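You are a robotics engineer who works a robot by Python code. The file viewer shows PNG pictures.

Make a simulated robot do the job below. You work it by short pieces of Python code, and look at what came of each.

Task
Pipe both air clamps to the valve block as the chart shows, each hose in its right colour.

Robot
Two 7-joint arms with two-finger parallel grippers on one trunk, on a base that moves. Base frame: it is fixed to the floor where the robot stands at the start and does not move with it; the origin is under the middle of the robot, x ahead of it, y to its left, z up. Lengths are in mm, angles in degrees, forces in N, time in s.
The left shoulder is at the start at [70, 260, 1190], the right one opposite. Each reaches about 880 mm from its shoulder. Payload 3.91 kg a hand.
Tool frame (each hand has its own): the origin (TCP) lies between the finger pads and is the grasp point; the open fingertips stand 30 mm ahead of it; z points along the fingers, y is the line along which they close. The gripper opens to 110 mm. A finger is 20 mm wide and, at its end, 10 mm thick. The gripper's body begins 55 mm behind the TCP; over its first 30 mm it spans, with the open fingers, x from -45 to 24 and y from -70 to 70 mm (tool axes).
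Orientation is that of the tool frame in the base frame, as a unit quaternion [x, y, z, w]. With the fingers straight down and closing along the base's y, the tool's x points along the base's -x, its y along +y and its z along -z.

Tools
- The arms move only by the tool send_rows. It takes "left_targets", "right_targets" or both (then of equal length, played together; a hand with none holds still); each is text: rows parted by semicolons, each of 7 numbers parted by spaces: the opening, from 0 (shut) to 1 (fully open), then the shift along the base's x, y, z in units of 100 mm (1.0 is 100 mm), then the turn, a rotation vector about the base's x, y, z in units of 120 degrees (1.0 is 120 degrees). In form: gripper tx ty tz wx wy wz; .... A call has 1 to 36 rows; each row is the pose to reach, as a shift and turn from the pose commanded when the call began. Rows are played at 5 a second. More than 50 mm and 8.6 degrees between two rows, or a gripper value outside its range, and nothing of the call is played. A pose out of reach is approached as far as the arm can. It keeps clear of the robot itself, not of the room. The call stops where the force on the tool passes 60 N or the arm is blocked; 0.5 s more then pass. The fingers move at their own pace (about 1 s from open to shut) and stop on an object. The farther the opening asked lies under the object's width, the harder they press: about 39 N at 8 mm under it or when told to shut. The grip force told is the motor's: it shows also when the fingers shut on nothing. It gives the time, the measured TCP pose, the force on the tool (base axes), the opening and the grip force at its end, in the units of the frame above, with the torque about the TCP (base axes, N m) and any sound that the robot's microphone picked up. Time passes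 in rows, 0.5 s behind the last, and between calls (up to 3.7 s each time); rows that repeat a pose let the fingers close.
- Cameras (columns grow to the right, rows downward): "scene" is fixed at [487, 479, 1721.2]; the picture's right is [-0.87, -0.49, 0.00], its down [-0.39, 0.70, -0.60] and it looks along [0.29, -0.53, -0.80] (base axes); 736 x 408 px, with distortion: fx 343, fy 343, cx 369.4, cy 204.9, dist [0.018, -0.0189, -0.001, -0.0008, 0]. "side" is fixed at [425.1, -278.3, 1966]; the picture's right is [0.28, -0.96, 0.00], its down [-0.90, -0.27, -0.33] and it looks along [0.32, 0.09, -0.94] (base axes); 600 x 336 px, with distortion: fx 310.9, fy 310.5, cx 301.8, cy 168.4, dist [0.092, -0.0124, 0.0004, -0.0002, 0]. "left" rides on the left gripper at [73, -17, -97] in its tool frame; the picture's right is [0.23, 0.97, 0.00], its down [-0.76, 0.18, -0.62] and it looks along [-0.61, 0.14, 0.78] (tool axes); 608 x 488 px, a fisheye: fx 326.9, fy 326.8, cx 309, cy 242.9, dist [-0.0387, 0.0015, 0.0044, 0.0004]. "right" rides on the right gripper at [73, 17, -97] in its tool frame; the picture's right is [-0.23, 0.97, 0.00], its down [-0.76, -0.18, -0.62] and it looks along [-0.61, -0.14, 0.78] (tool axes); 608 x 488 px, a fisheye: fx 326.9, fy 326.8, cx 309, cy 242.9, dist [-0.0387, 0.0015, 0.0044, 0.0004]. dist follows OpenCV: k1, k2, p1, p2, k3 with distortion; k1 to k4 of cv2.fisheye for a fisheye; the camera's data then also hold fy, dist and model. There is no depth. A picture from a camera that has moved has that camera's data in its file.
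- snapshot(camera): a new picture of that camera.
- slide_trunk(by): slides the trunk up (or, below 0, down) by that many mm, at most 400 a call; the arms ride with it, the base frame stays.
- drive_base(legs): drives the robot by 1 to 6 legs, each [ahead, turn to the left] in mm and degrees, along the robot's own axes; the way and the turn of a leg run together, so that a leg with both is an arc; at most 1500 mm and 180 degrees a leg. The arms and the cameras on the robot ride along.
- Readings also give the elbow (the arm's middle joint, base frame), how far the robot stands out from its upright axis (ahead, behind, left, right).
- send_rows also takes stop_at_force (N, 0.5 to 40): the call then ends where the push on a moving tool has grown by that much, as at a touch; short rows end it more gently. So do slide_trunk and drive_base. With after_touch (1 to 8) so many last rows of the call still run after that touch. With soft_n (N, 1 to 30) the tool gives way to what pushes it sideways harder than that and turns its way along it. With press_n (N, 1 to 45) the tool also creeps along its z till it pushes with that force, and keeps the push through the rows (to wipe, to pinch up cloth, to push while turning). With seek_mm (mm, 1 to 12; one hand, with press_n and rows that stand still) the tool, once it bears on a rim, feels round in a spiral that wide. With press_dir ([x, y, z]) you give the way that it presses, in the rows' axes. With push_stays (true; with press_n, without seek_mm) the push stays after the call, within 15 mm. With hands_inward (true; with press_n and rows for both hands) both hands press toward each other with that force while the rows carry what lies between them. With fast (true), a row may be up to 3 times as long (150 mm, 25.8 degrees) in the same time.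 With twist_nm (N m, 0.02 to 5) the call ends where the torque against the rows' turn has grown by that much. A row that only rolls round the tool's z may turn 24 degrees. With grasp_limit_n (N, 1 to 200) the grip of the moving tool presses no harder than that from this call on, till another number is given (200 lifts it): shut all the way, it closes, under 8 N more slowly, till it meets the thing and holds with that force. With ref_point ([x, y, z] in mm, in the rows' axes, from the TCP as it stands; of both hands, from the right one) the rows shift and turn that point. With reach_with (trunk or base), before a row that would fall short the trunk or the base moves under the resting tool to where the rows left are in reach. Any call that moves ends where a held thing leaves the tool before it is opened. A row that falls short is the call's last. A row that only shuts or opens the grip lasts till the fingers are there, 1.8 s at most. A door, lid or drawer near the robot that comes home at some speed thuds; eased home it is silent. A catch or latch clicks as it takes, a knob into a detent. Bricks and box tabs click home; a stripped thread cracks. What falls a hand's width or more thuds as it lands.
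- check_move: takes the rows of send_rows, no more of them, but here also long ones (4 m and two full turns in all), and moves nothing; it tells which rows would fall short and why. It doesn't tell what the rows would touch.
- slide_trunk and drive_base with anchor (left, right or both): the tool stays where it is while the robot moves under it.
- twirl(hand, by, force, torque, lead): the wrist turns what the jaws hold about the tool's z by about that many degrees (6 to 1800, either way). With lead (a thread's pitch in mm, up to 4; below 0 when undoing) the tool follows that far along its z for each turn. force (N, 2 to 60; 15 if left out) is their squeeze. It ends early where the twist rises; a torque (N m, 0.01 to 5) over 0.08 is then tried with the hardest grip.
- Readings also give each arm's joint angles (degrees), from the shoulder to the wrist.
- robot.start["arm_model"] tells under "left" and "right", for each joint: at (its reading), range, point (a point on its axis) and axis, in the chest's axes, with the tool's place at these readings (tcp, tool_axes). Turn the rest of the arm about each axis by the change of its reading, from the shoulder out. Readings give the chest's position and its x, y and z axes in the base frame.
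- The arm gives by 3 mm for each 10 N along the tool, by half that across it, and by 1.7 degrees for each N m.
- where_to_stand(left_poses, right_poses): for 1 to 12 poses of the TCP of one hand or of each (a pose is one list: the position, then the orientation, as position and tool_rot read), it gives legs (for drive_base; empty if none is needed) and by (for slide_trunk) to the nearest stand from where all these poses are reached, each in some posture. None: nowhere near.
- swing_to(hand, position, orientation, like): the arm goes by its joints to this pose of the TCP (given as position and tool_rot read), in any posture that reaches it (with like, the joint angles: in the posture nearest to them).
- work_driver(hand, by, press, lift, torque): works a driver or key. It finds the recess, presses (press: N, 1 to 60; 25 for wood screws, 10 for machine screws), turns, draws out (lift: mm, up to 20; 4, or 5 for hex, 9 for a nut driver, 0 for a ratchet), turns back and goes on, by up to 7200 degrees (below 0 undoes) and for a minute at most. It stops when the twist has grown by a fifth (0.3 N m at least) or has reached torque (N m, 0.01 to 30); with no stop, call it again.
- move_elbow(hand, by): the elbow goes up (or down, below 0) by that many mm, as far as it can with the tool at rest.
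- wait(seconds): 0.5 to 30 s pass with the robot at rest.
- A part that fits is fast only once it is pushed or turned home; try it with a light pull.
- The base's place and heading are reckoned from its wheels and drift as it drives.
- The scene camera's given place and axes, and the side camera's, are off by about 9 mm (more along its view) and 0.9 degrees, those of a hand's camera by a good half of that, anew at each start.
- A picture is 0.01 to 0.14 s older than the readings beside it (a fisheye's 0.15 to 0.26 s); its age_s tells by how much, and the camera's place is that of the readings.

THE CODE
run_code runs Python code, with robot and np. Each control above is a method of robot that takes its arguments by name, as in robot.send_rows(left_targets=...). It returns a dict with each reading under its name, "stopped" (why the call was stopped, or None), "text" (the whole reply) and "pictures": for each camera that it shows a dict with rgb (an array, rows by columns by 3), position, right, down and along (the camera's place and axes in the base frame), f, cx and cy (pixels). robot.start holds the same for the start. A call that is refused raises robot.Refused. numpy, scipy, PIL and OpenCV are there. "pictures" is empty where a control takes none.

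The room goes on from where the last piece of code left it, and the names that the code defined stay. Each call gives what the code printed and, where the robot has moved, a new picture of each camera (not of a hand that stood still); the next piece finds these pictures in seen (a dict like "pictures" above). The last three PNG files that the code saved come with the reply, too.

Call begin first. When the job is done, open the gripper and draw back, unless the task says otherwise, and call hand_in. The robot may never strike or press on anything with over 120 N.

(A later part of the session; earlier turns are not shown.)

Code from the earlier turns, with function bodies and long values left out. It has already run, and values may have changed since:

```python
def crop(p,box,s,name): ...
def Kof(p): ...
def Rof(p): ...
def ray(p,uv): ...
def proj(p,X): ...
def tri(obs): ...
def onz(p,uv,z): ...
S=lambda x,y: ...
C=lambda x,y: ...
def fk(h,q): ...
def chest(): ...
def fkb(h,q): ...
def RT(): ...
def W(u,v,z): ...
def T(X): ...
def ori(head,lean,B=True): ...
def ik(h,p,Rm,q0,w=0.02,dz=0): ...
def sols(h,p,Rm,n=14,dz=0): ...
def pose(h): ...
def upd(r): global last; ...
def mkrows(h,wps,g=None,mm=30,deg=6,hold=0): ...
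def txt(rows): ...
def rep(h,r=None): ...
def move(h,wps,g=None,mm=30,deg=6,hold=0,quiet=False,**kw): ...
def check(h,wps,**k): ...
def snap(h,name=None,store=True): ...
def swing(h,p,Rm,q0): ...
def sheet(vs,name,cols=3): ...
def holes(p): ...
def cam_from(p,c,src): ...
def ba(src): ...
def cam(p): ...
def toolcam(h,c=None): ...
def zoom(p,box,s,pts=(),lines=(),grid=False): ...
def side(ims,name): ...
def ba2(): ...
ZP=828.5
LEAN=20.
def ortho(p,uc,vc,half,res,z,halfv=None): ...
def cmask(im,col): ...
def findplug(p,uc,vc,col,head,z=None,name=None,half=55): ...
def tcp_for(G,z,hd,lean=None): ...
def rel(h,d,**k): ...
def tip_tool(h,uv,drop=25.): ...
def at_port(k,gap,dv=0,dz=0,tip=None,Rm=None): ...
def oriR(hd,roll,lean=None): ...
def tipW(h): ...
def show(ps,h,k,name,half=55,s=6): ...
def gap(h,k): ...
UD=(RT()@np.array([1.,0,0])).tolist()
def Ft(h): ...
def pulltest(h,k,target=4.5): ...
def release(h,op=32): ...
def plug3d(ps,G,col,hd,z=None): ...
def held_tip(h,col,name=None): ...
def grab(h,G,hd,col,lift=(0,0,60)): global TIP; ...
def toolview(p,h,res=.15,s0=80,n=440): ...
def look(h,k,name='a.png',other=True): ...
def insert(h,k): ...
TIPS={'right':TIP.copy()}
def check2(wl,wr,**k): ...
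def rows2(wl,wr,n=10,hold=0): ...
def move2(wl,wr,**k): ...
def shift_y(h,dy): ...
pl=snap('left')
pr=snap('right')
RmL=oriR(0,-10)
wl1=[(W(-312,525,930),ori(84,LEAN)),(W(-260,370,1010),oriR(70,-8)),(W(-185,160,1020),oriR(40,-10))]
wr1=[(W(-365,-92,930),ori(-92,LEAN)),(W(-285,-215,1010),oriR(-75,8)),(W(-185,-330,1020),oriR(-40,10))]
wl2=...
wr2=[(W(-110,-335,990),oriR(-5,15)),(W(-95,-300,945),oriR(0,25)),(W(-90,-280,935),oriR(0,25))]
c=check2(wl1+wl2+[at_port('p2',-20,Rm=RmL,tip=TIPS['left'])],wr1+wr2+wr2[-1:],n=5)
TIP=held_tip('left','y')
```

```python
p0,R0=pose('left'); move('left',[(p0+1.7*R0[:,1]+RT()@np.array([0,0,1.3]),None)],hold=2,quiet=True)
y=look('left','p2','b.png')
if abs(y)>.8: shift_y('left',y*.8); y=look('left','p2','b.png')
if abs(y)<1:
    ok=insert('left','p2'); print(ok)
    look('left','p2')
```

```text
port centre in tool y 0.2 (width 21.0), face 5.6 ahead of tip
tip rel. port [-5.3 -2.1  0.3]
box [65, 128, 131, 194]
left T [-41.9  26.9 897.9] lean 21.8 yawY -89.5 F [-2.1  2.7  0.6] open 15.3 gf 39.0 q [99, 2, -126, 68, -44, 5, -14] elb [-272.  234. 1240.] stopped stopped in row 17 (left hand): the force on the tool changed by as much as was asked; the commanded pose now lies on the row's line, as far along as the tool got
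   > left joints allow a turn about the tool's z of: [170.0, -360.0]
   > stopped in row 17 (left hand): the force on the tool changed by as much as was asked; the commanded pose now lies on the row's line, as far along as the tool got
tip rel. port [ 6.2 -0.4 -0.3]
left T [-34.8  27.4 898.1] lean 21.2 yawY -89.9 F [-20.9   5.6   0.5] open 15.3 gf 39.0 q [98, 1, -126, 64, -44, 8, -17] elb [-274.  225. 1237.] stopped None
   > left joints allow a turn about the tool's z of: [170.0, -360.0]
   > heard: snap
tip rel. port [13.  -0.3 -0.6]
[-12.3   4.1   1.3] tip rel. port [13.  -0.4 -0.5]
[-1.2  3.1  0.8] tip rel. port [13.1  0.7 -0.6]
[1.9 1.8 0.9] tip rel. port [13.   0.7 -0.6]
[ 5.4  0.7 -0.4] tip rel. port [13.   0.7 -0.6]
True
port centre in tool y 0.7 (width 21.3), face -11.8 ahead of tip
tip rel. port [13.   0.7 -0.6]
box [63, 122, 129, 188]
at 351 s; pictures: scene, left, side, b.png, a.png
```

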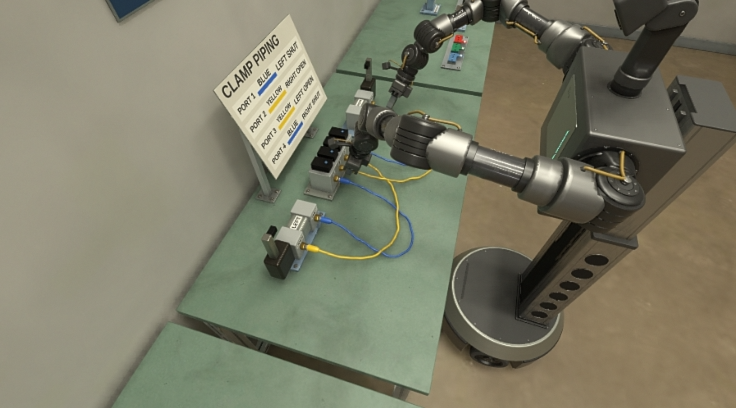

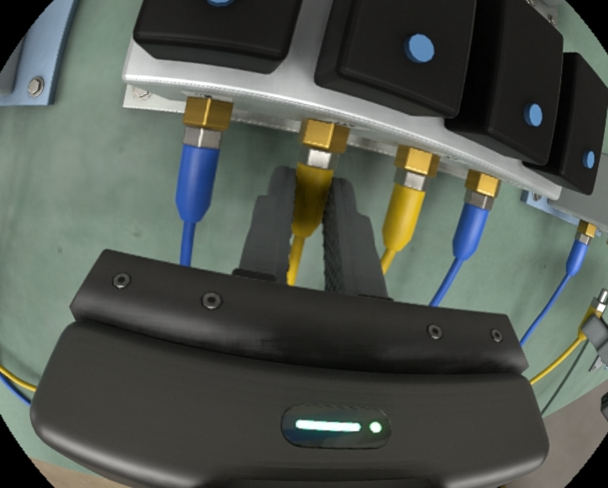

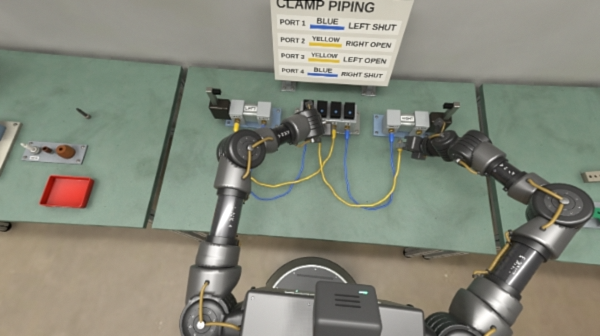

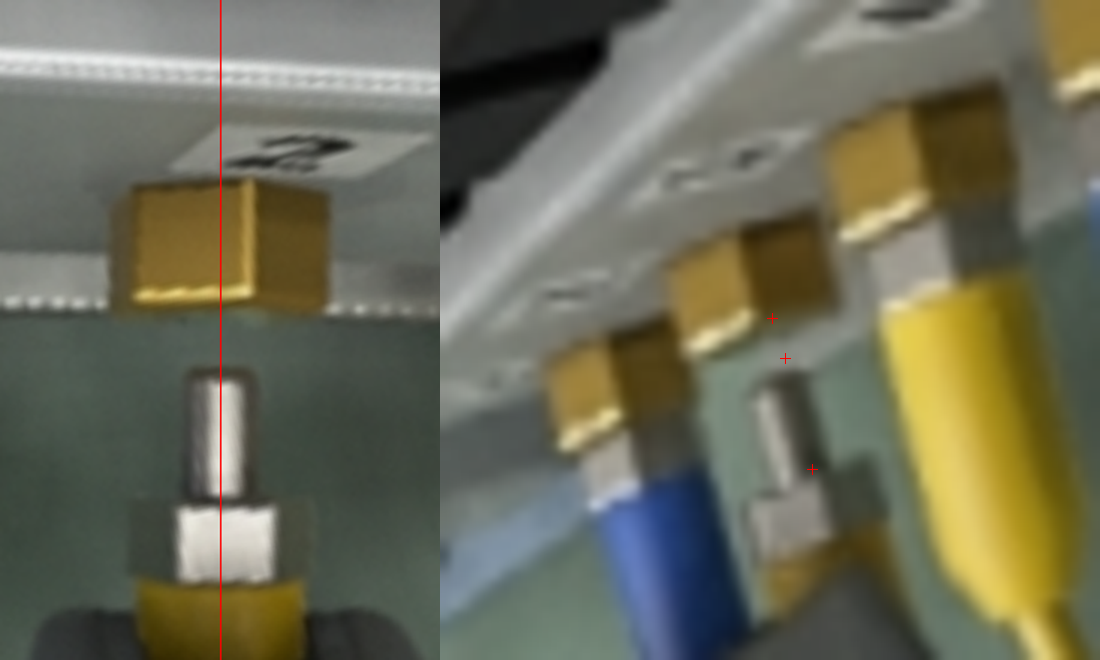

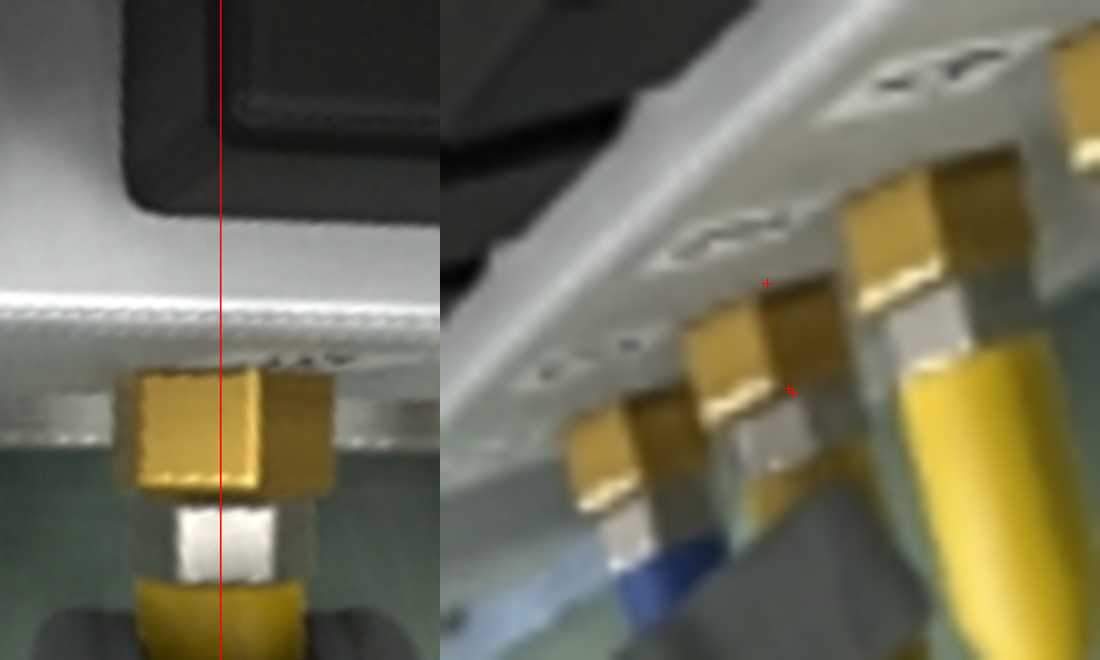

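```python
release('left',30)
TIP=held_tip('right','y')
RmR=oriR(0,-10)
wp=[(W(-95,-345,930),oriR(0,0)),at_port('Rb',25,dz=-1.5,Rm=RmR)]
assert 'every' in check('right',wp+[at_port('Rb',-20,Rm=RmR)])['text']
move('right',wp,mm=10,deg=4,hold=1)
wl=[(W(-90,-20,960),oriR(-5,-20,25)),(W(-90,-100,950),oriR(-10,-35,30))]
if 'every' in check('left',wl)['text']: move('left',wl,hold=1)
move('right',[at_port('Rb',6,dz=-1.5,Rm=RmR)],mm=5,hold=2)
y=look('right','Rb')
```

```text
left T [-38.1  26.1 897.5] lean 22.3 yawY -89.8 F [ 1.3  0.1 -0.3] open 30.3 gf 0.0 q [98, 2, -125, 66, -44, 5, -15] elb [-270.  230. 1239.] stopped None
   > left joints allow a turn about the tool's z of: [170.0, -360.0]
left T [-55.5  35.1 949.5] lean 22.3 yawY -89.8 F [ 0.7  0.4 -0.9] open 30.3 gf 0.1 q [105, 6, -122, 76, -48, 4, -12] elb [-279.  253. 1281.] stopped None
   > left joints allow a turn about the tool's z of: [170.0, -210.0]
front of body 21.9 TIP [32.2  0.  38.3]
every row is in reach
right T [ -75.1 -347.1  895.5] lean 22.4 yawY -89.9 F [-0.5 -0.2 -1. ] open 15.4 gf 39.6 q [101, 29, -124, 82, -58, -9, -40] elb [-326. -438. 1246.] stopped None
   > right joints allow a turn about the tool's z of: [220.0, -140.0]
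every row is in reach
left T [ -90.5 -100.5  949.7] lean 44.9 yawY -100.2 F [-0.6  0.3  0.1] open 30.3 gf 0.0 q [96, 7, -114, 84, -26, -10, -12] elb [-273.  258. 1227.] stopped None
   > left joints allow a turn about the tool's z of: [180.0, -250.0]
right T [ -57.3 -347.3  902.4] lean 22.0 yawY -89.9 F [ 0.3 -0.6  0.3] open 15.4 gf 38.8 q [100, 27, -124, 77, -58, -6, -43] elb [-323. -427. 1243.] stopped None
   > right joints allow a turn about the tool's z of: [230.0, -140.0]
port centre in tool y 3.3 (width 19.4), face 8.0 ahead of tip
tip rel. port [-6.9  0.3  1.5]
box [410, 93, 476, 159]
at 360 s; pictures: scene, right, left, side, a.png
```

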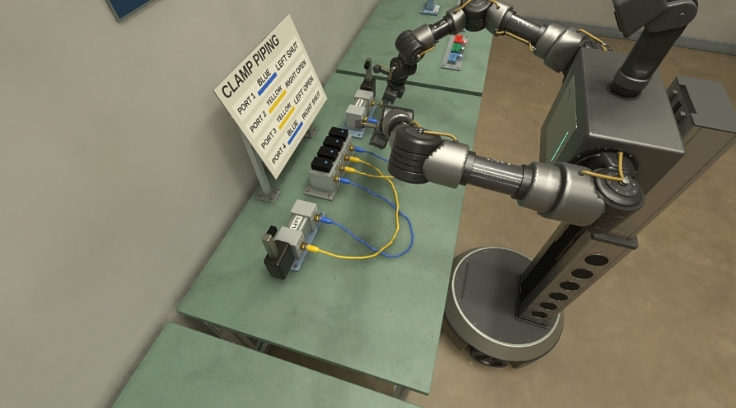

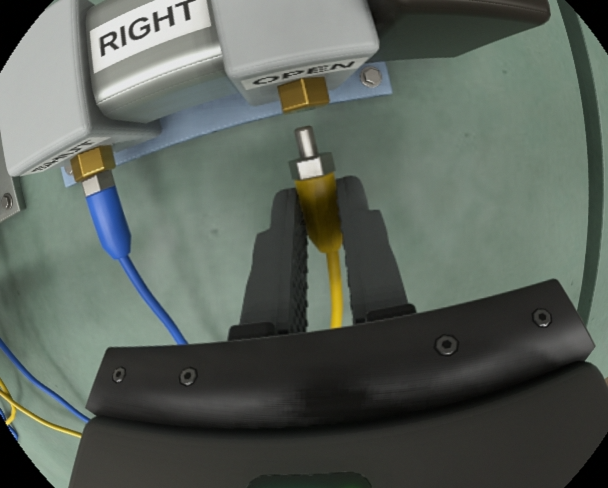

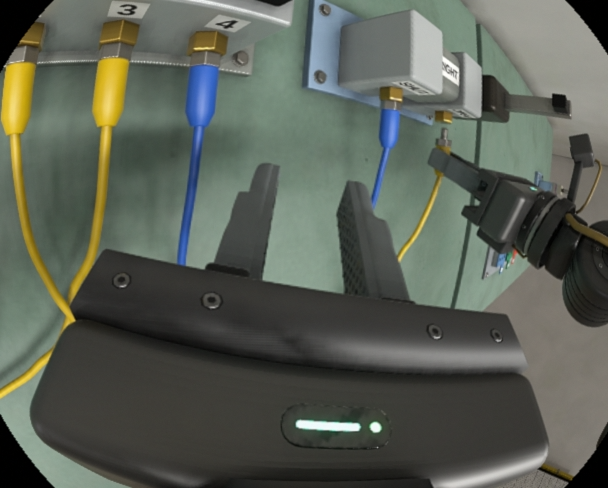

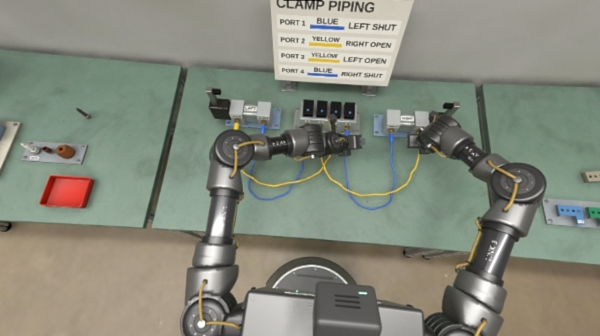

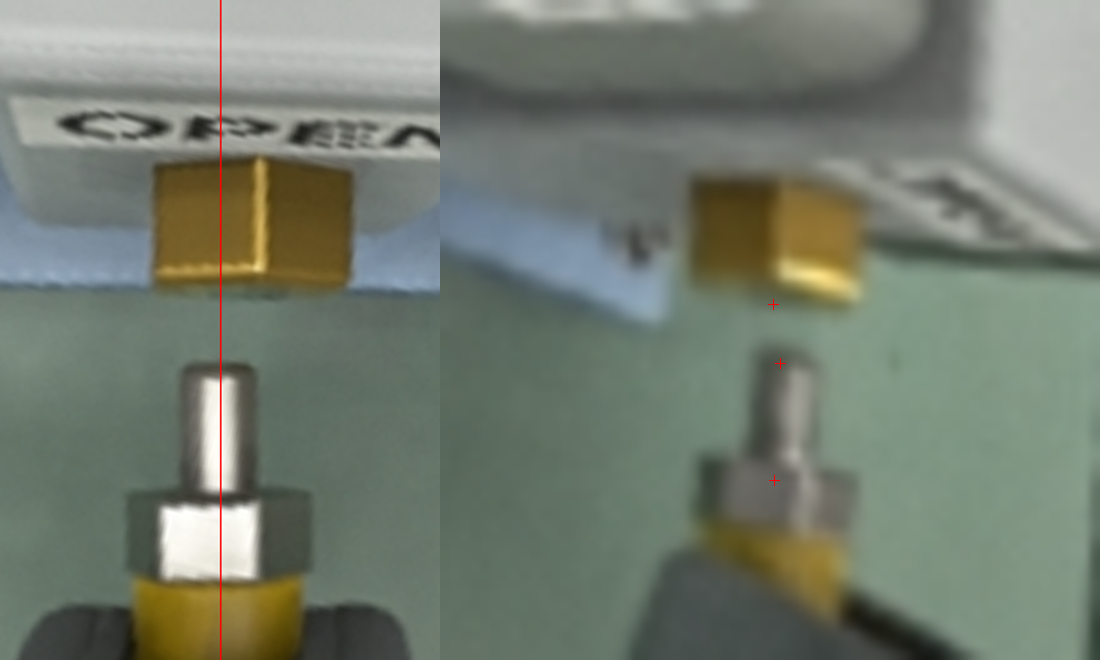

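```python
p0,R0=pose('right'); move('right',[(p0+3.5*R0[:,1]+RT()@np.array([2,0,-3.0]),None)],hold=2,quiet=True)
y=look('right','Rb','b.png')
if abs(y)>.8: shift_y('right',y*.8); y=look('right','Rb','b.png')
```

```text
port centre in tool y -0.0 (width 19.6), face 5.7 ahead of tip
tip rel. port [-2.6 -4.2 -0.6]
box [410, 91, 476, 157]
at 361 s; pictures: scene, right, side, b.png
```

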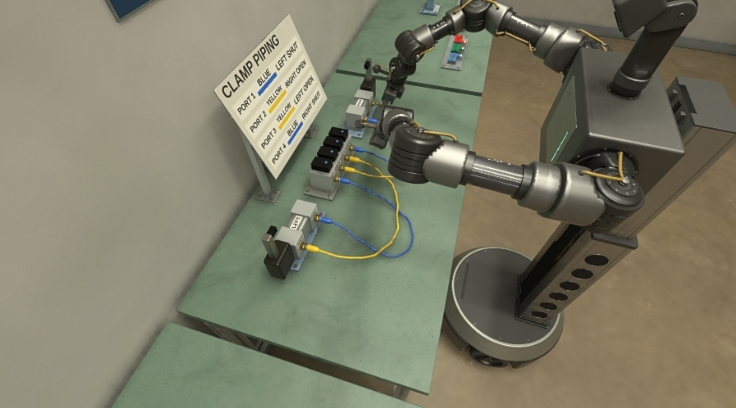

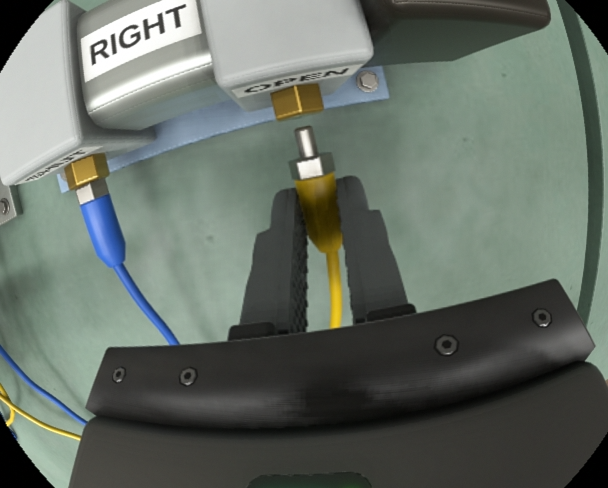

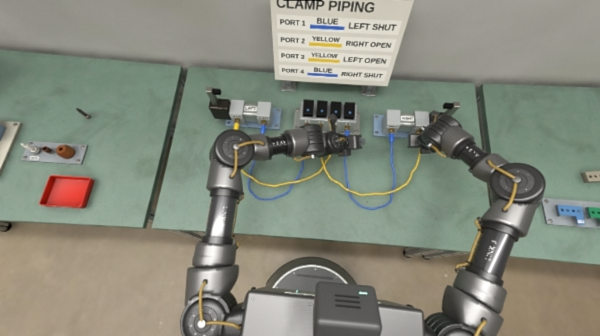

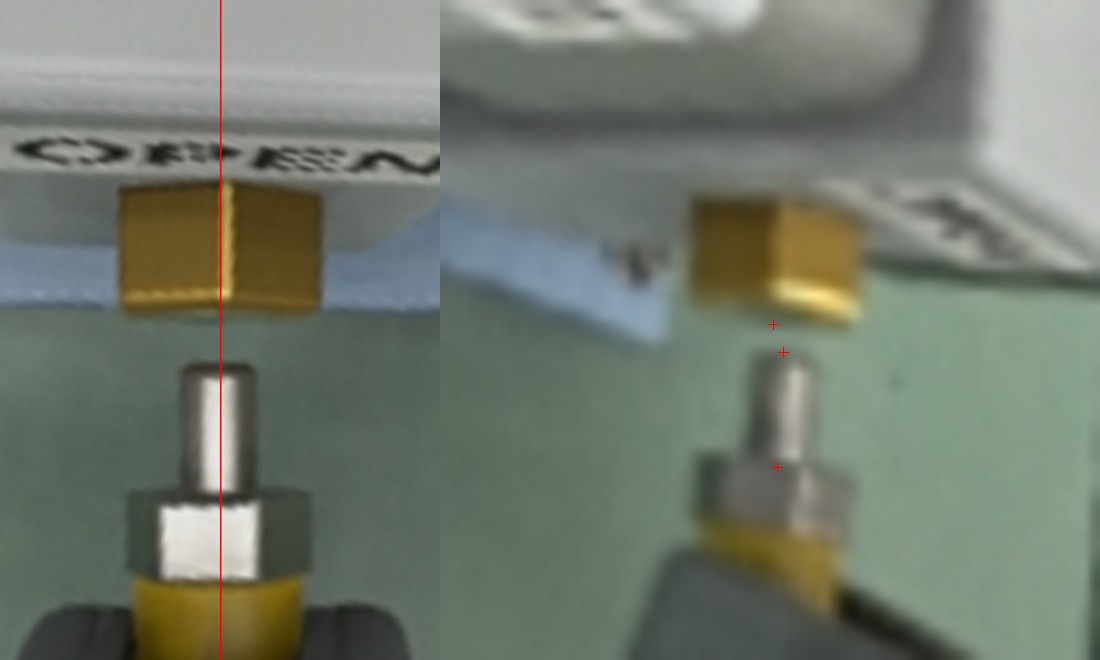

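```python
rel('right',(0,0,-.7),quiet=True,hold=1)
ok=insert('right','Rb'); print(ok)
y=look('right','Rb')
```

```text
right T [ -47.9 -350.1  898.3] lean 21.5 yawY -89.8 F [-0.1  1.8 -3. ] open 15.4 gf 38.8 q [100, 26, -124, 73, -57, -4, -45] elb [-320. -424. 1238.] stopped stopped in row 11 (right hand): the force on the tool changed by as much as was asked; the commanded pose now lies on the row's line, as far along as the tool got
   > right joints allow a turn about the tool's z of: [230.0, -140.0]
   > stopped in row 11 (right hand): the force on the tool changed by as much as was asked; the commanded pose now lies on the row's line, as far along as the tool got
tip rel. port [ 2.4 -2.3 -2.9]
ON RIM?
False
port centre in tool y -0.6 (width 19.9), face -0.4 ahead of tip
tip rel. port [ 2.4 -2.3 -2.9]
box [410, 89, 476, 155]
at 364 s; pictures: scene, right, side, a.png
```

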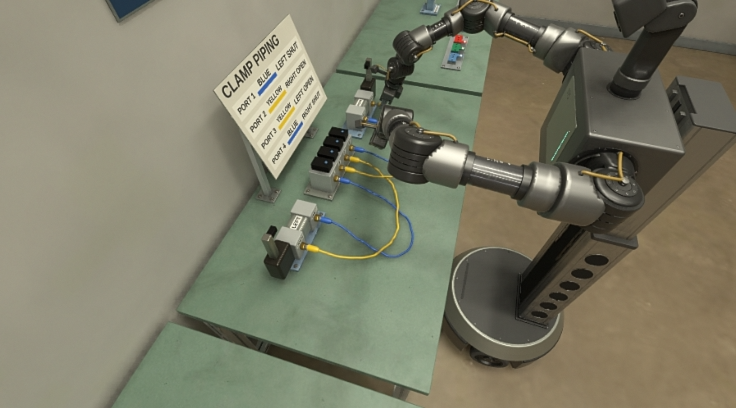

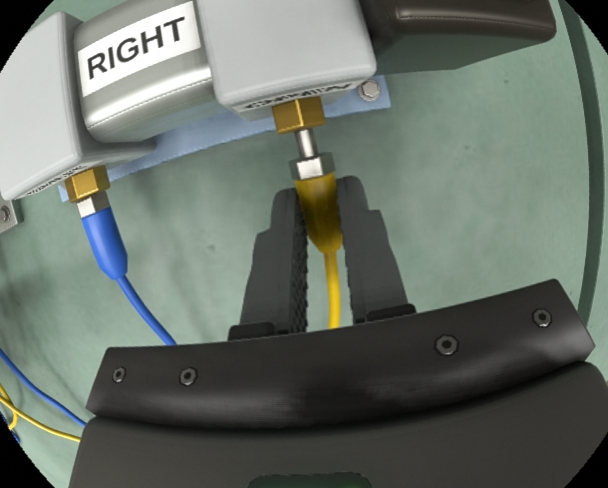

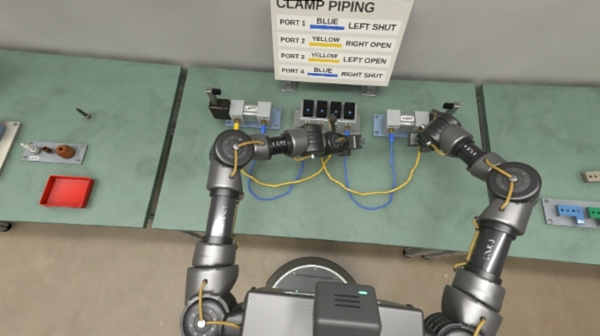

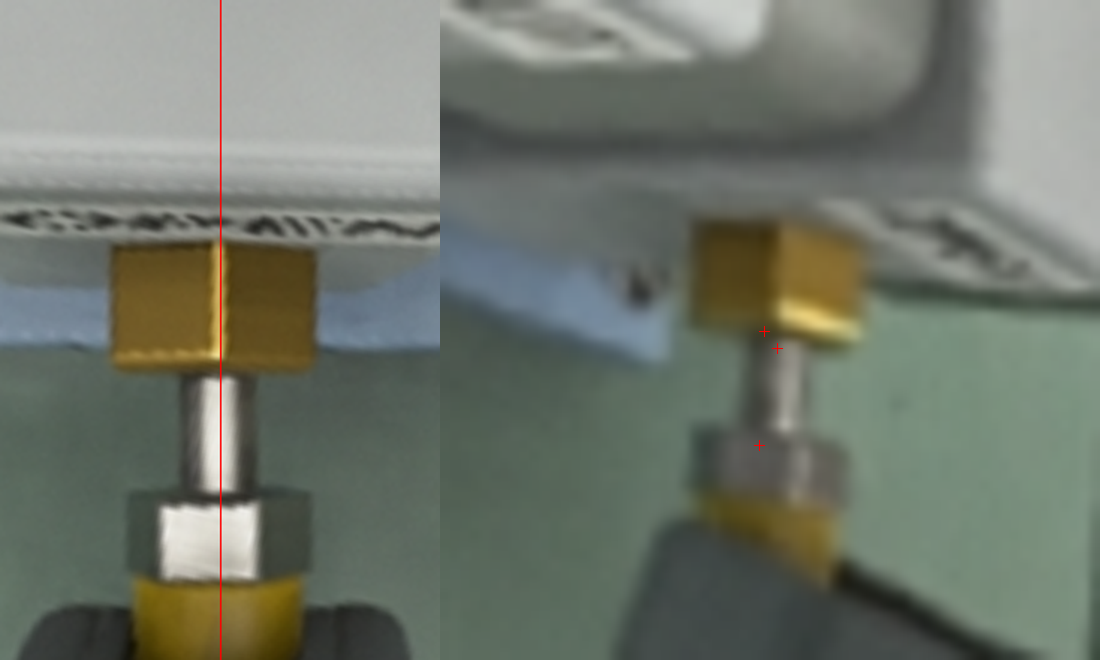

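```python
rel('right',(0,.6,-.8),quiet=True,hold=2); print(Ft('right'))
rel('right',(12,0,0),mm=.7,stop_at_force=8); d=gap('right','Rb')
y=look('right','Rb')
```

```text
[-1.4  0.9 -3.2]
right T [ -42.4 -349.7  897.7] lean 21.8 yawY -89.7 F [-2.6  0.7 -1.7] open 15.4 gf 39.2 q [99, 26, -124, 71, -57, -4, -46] elb [-318. -419. 1235.] stopped stopped in row 16 (right hand): the force on the tool changed by as much as was asked; the commanded pose now lies on the row's line, as far along as the tool got
   > right joints allow a turn about the tool's z of: [240.0, -140.0]
   > stopped in row 16 (right hand): the force on the tool changed by as much as was asked; the commanded pose now lies on the row's line, as far along as the tool got
tip rel. port [ 8.  -1.9 -3.3]
port centre in tool y 0.1 (width 20.1), face -6.8 ahead of tip
tip rel. port [ 8.  -1.9 -3.3]
box [409, 86, 475, 152]
at 368 s; pictures: scene, right, side, a.png
```

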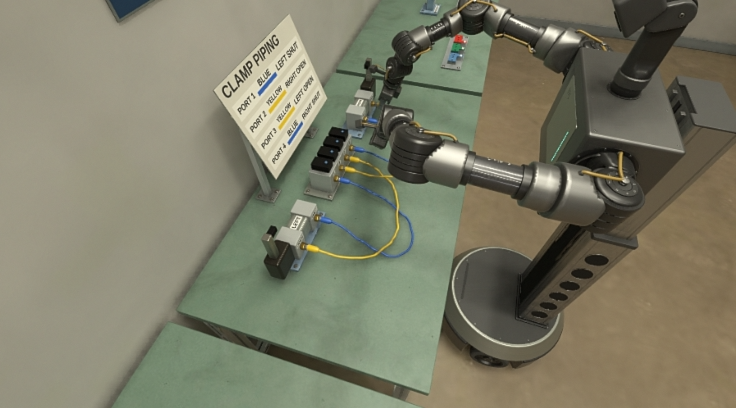

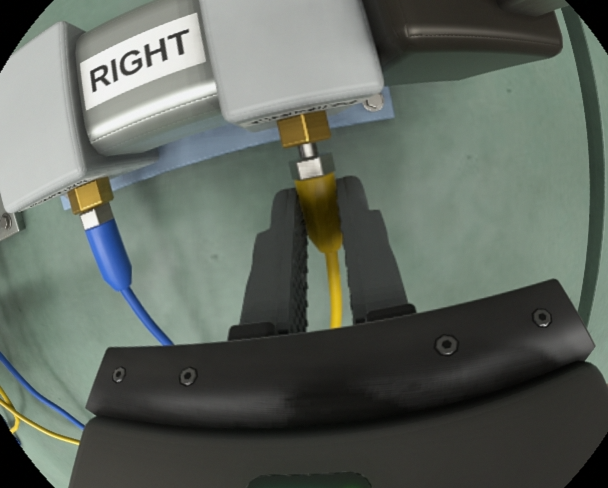

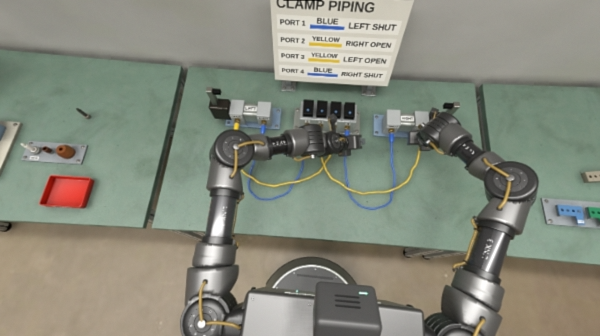

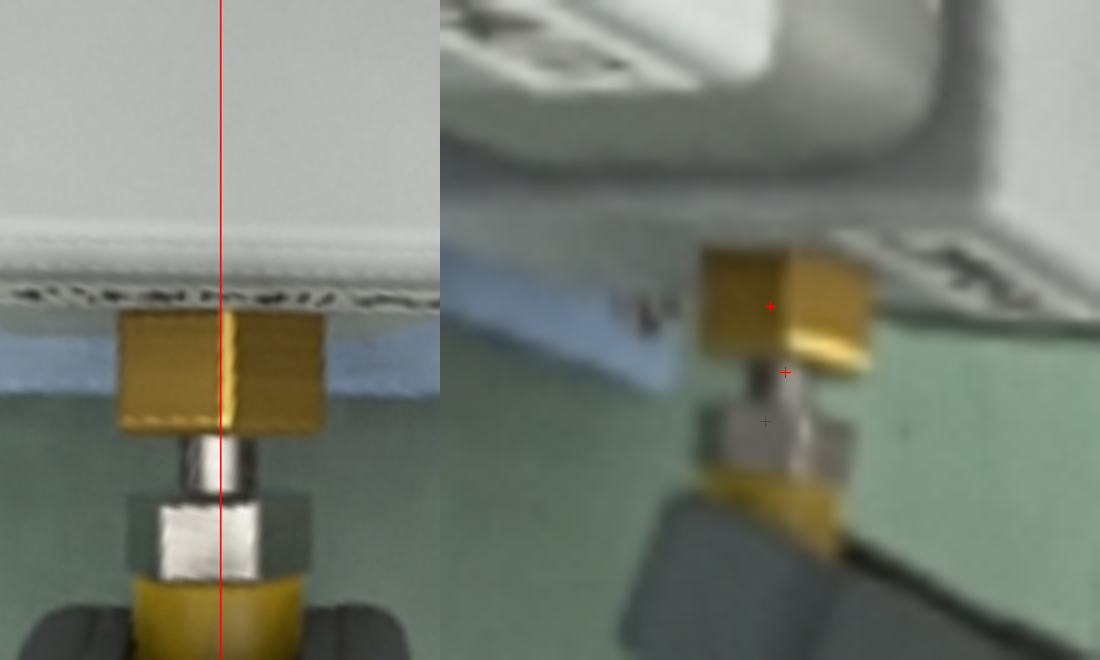

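```python
r=rel('right',(0,0,0),hold=9,press_n=22,press_dir=UD); d=gap('right','Rb')
F,d=pulltest('right','Rb')
y=look('right','Rb')
```

```text
right T [ -36.8 -350.8  898.7] lean 20.9 yawY -89.8 F [-20.5   1.5  -0.3] open 15.4 gf 38.6 q [98, 24, -124, 67, -57, -1, -47] elb [-313. -409. 1230.] stopped None
   > right joints allow a turn about the tool's z of: [250.0, -130.0]
   > heard: snap
tip rel. port [13.1 -3.2 -3.1]
[-10.9   2.   -0.1] tip rel. port [13.  -3.3 -3. ]
[ 0.6  0.7 -1.3] tip rel. port [14.4 -2.2 -3.6]
[ 2.9  2.1 -2.7] tip rel. port [14.3 -2.2 -3.6]
[ 4.2  1.6 -2.5] tip rel. port [14.3 -2.1 -3.6]
[ 5.3  1.1 -1.3] tip rel. port [14.3 -2.2 -3.6]
port centre in tool y 0.1 (width 20.2), face -11.8 ahead of tip
tip rel. port [14.3 -2.2 -3.6]
box [410, 84, 476, 150]
at 375 s; pictures: scene, right, side, a.png
```

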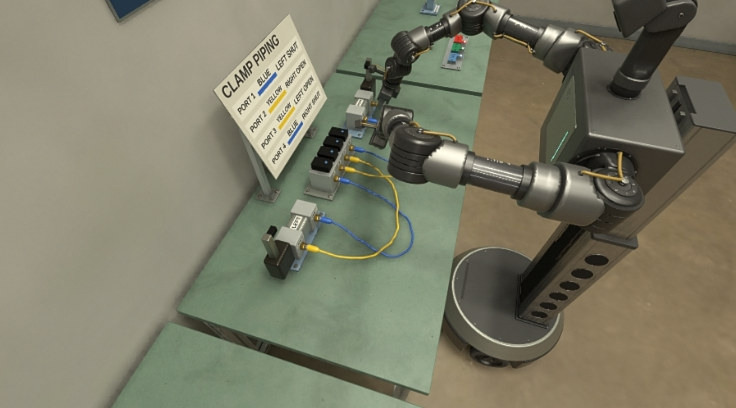

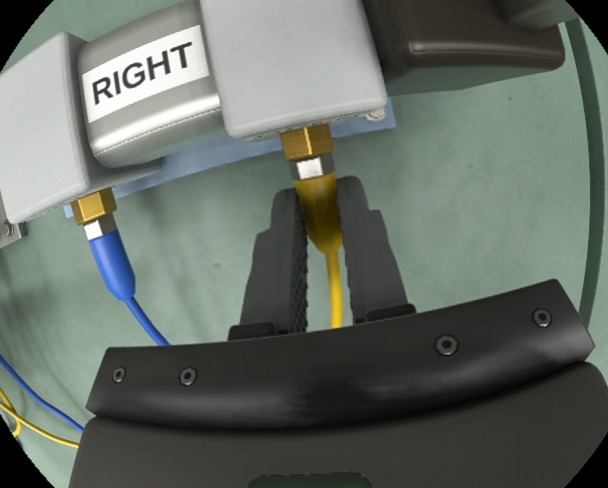

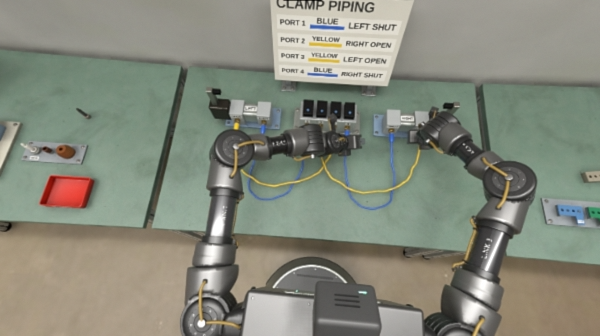

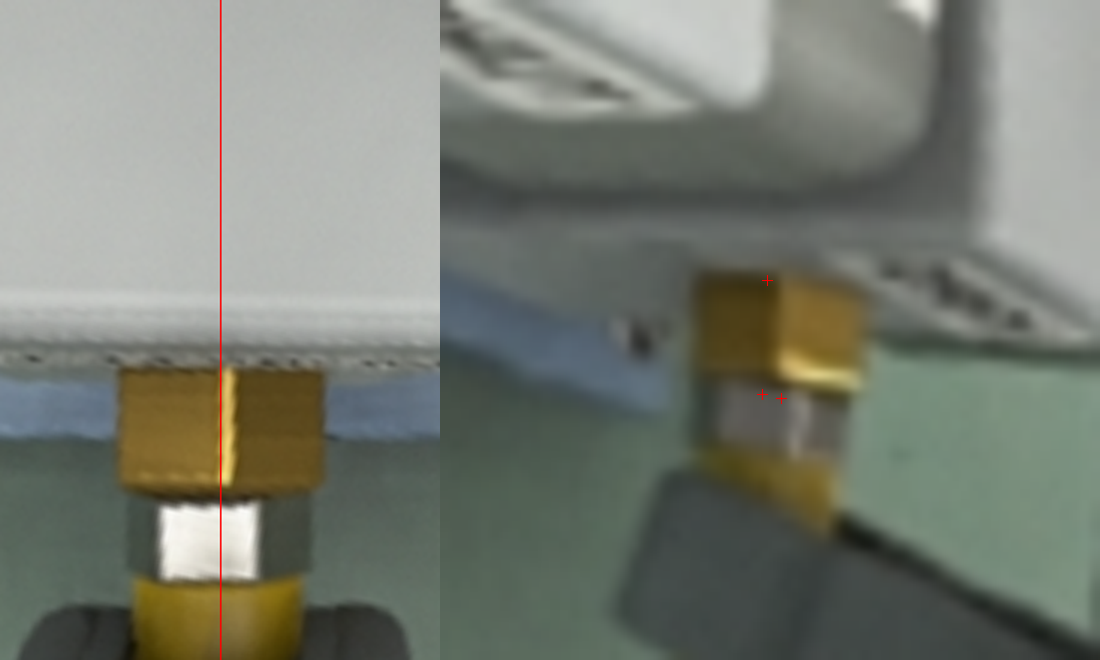

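```python
release('right')
move('right',[(W(-110,-300,990),ori(0,40))],g=1.0,hold=3); a=snap('right')
move('left',[(W(-110,0,990),ori(0,40))],g=1.0,hold=3); b=snap('left')
move('left',[(W(-110,290,990),ori(0,40))],hold=2); c=snap('left')
side([zoom(p,(120,0,500,190),1.6) for p in (c,b,a)],'a.png')
move2([(W(-250,450,1060),ori(0,20))],[(W(-250,-450,1060),ori(0,20))],n=12,hold=2)
upd(robot.wait(seconds=3))
s=robot.snapshot(camera='side')['pictures']['side']; crop(s,(190,0,480,240),4.5,'b.png')
s=robot.snapshot(camera='scene')['pictures']['scene']; crop(s,(250,50,470,300),4.5,'c.png')
```

```text
right T [ -38.1 -351.5  897.4] lean 22.2 yawY -89.7 F [0.4 0.1 0. ] open 32.2 gf 0.2 q [99, 25, -124, 70, -57, -4, -46] elb [-316. -417. 1233.] stopped None
   > right joints allow a turn about the tool's z of: [240.0, -140.0]
right T [ -58.  -342.8  948.4] lean 22.3 yawY -89.9 F [-0.6  0.1  0. ] open 32.2 gf 0.1 q [105, 28, -121, 79, -63, -4, -42] elb [-332. -432. 1268.] stopped None
   > right joints allow a turn about the tool's z of: [220.0, -140.0]
right T [-110.6 -299.7  991.1] lean 40.0 yawY -90.3 F [ 0.1  0.4 -0.1] open 110.0 gf 0.0 q [109, 40, -118, 110, -54, -28, -26] elb [-378. -503. 1281.] stopped None
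   > right joints allow a turn about the tool's z of: [200.0, -150.0]
left T [-111.6   -0.3  990.9] lean 40.4 yawY -89.9 F [ 0.6  0.5 -0.6] open 109.9 gf 0.1 q [112, -3, -121, 96, -63, -21, 10] elb [-296.  195. 1319.] stopped None
   > left joints allow a turn about the tool's z of: [190.0, -170.0]
left T [-108.2  289.2  990. ] lean 39.7 yawY -89.9 F [-0.4  0.1  0.5] open 109.9 gf 0.1 q [112, 44, -123, 113, -52, -29, -25] elb [-371.  490. 1290.] stopped None
   > left joints allow a turn about the tool's z of: [150.0, -200.0]
left T [-250.2  448.3 1059.8] lean 20.0 yawY -90.3 F [0.2 0.3 0.2] open 109.9 gf 0.0 q [135, 71, -123, 120, -79, 2, -42] elb [-523.  600. 1289.] stopped None
right T [-248.4 -449.1 1057.9] lean 19.9 yawY -89.9 F [-0.1  1.   0.4] open 110.0 gf 0.0 q [129, 65, -118, 119, -76, 2, -39] elb [-518. -603. 1304.] stopped None
   > left joints allow a turn about the tool's z of: [130.0, -210.0]
   > right joints allow a turn about the tool's z of: [210.0, -130.0]
at 391 s; pictures: scene, right, left, side, a.png, b.png, c.png
```

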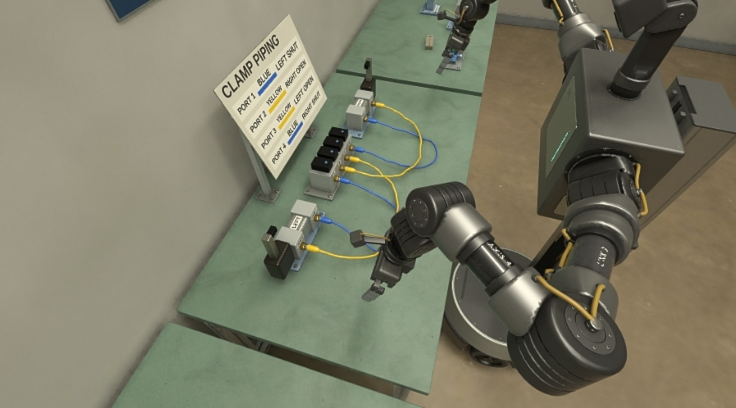

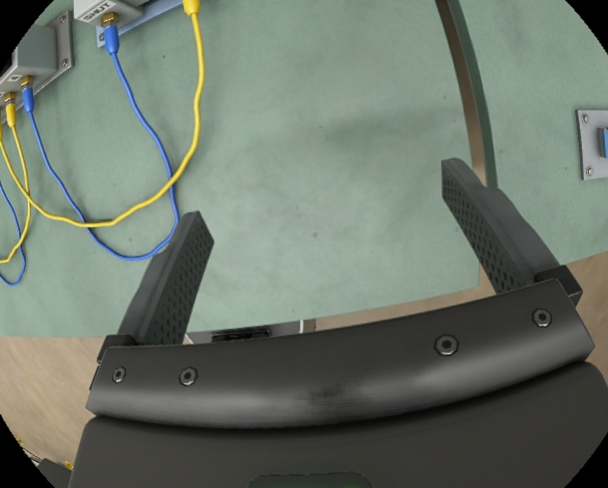

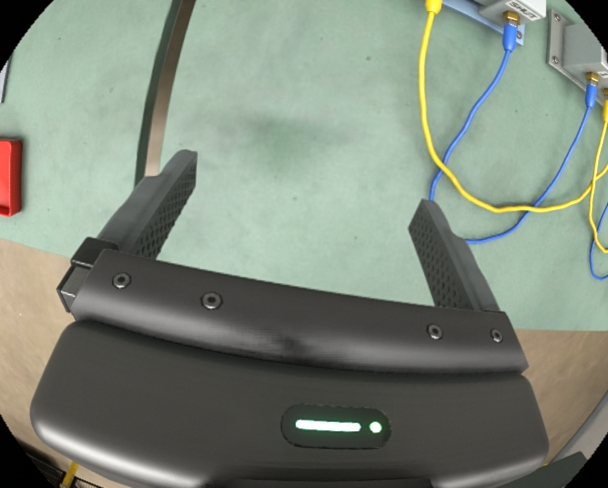

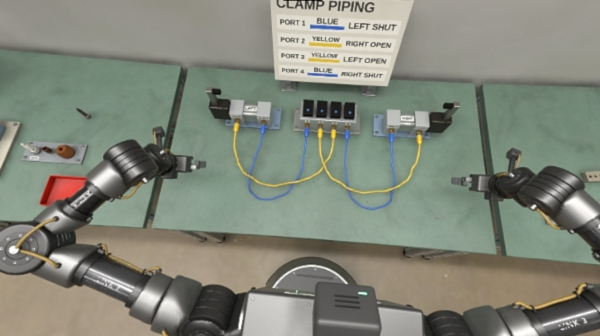

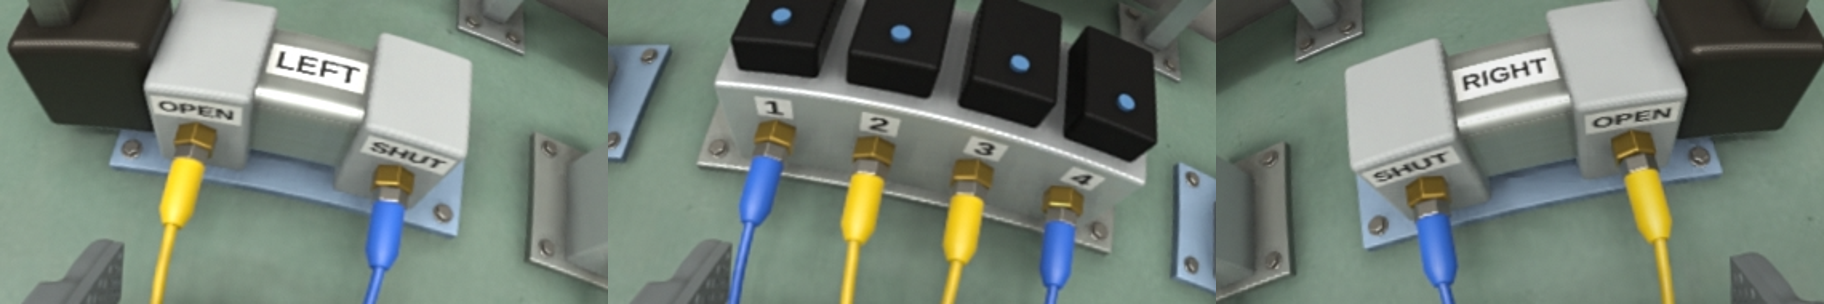

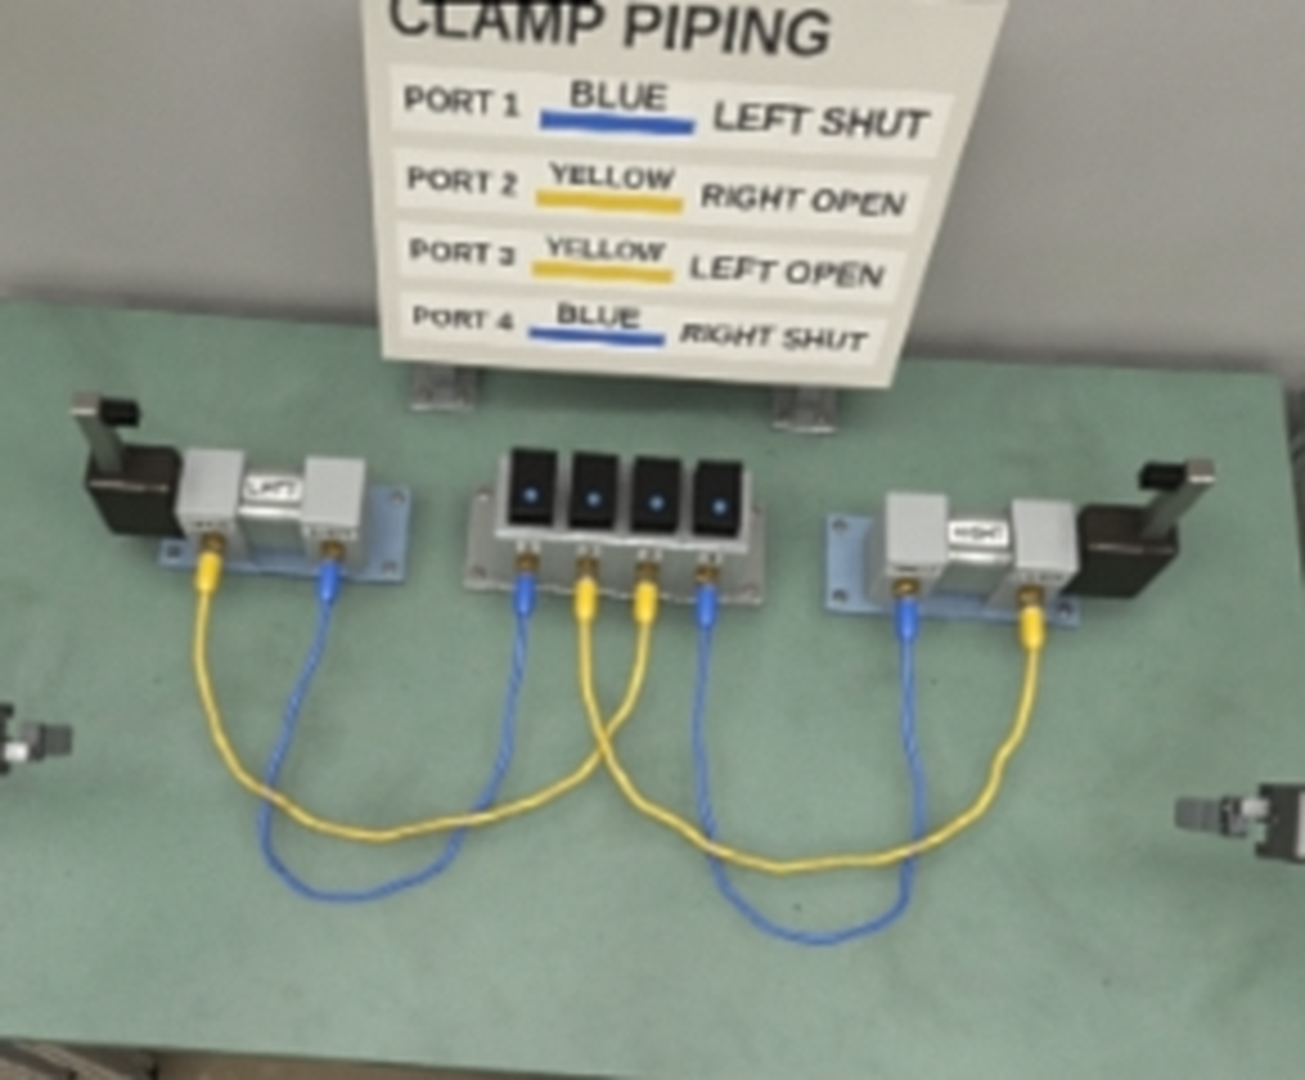

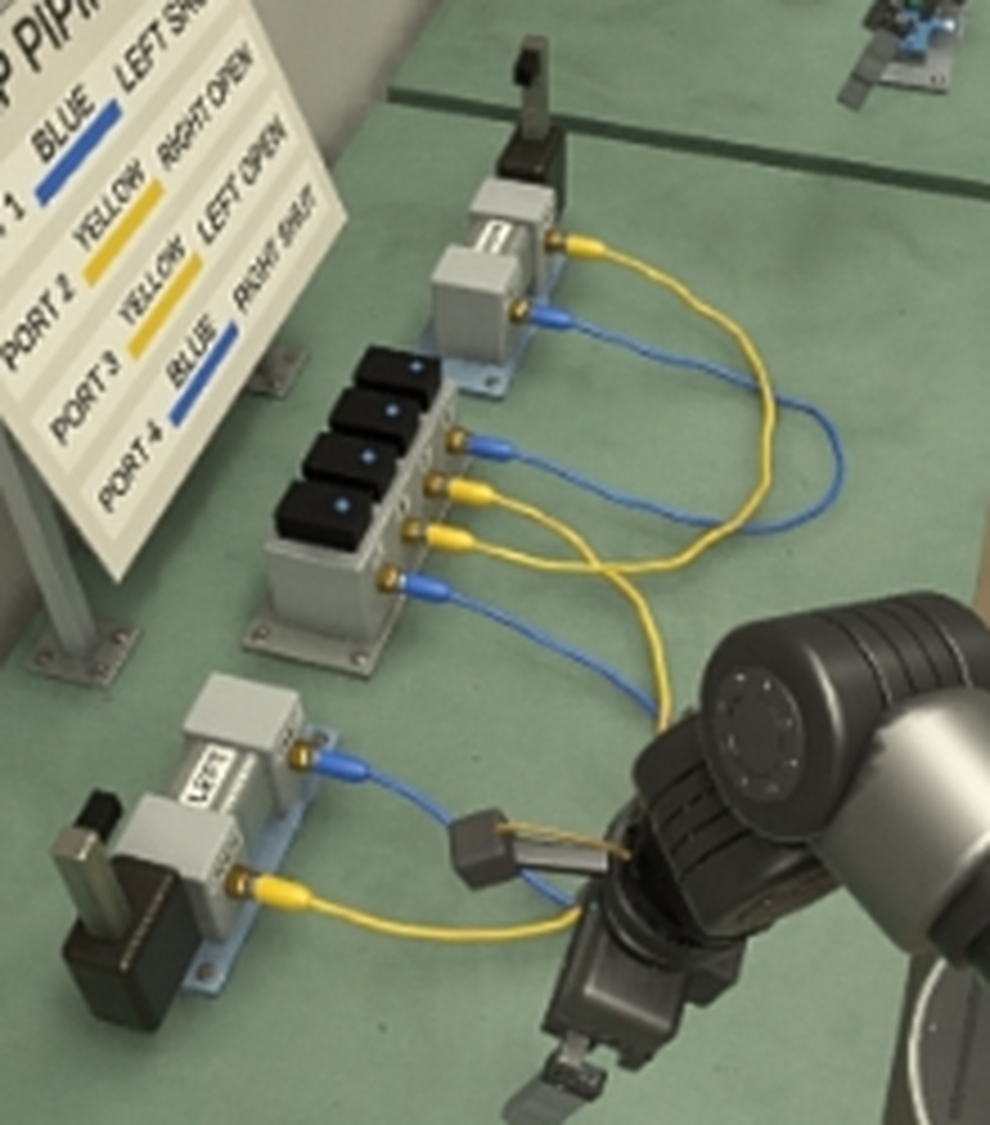

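Request:
hand_in()

```text
Handed in.
```

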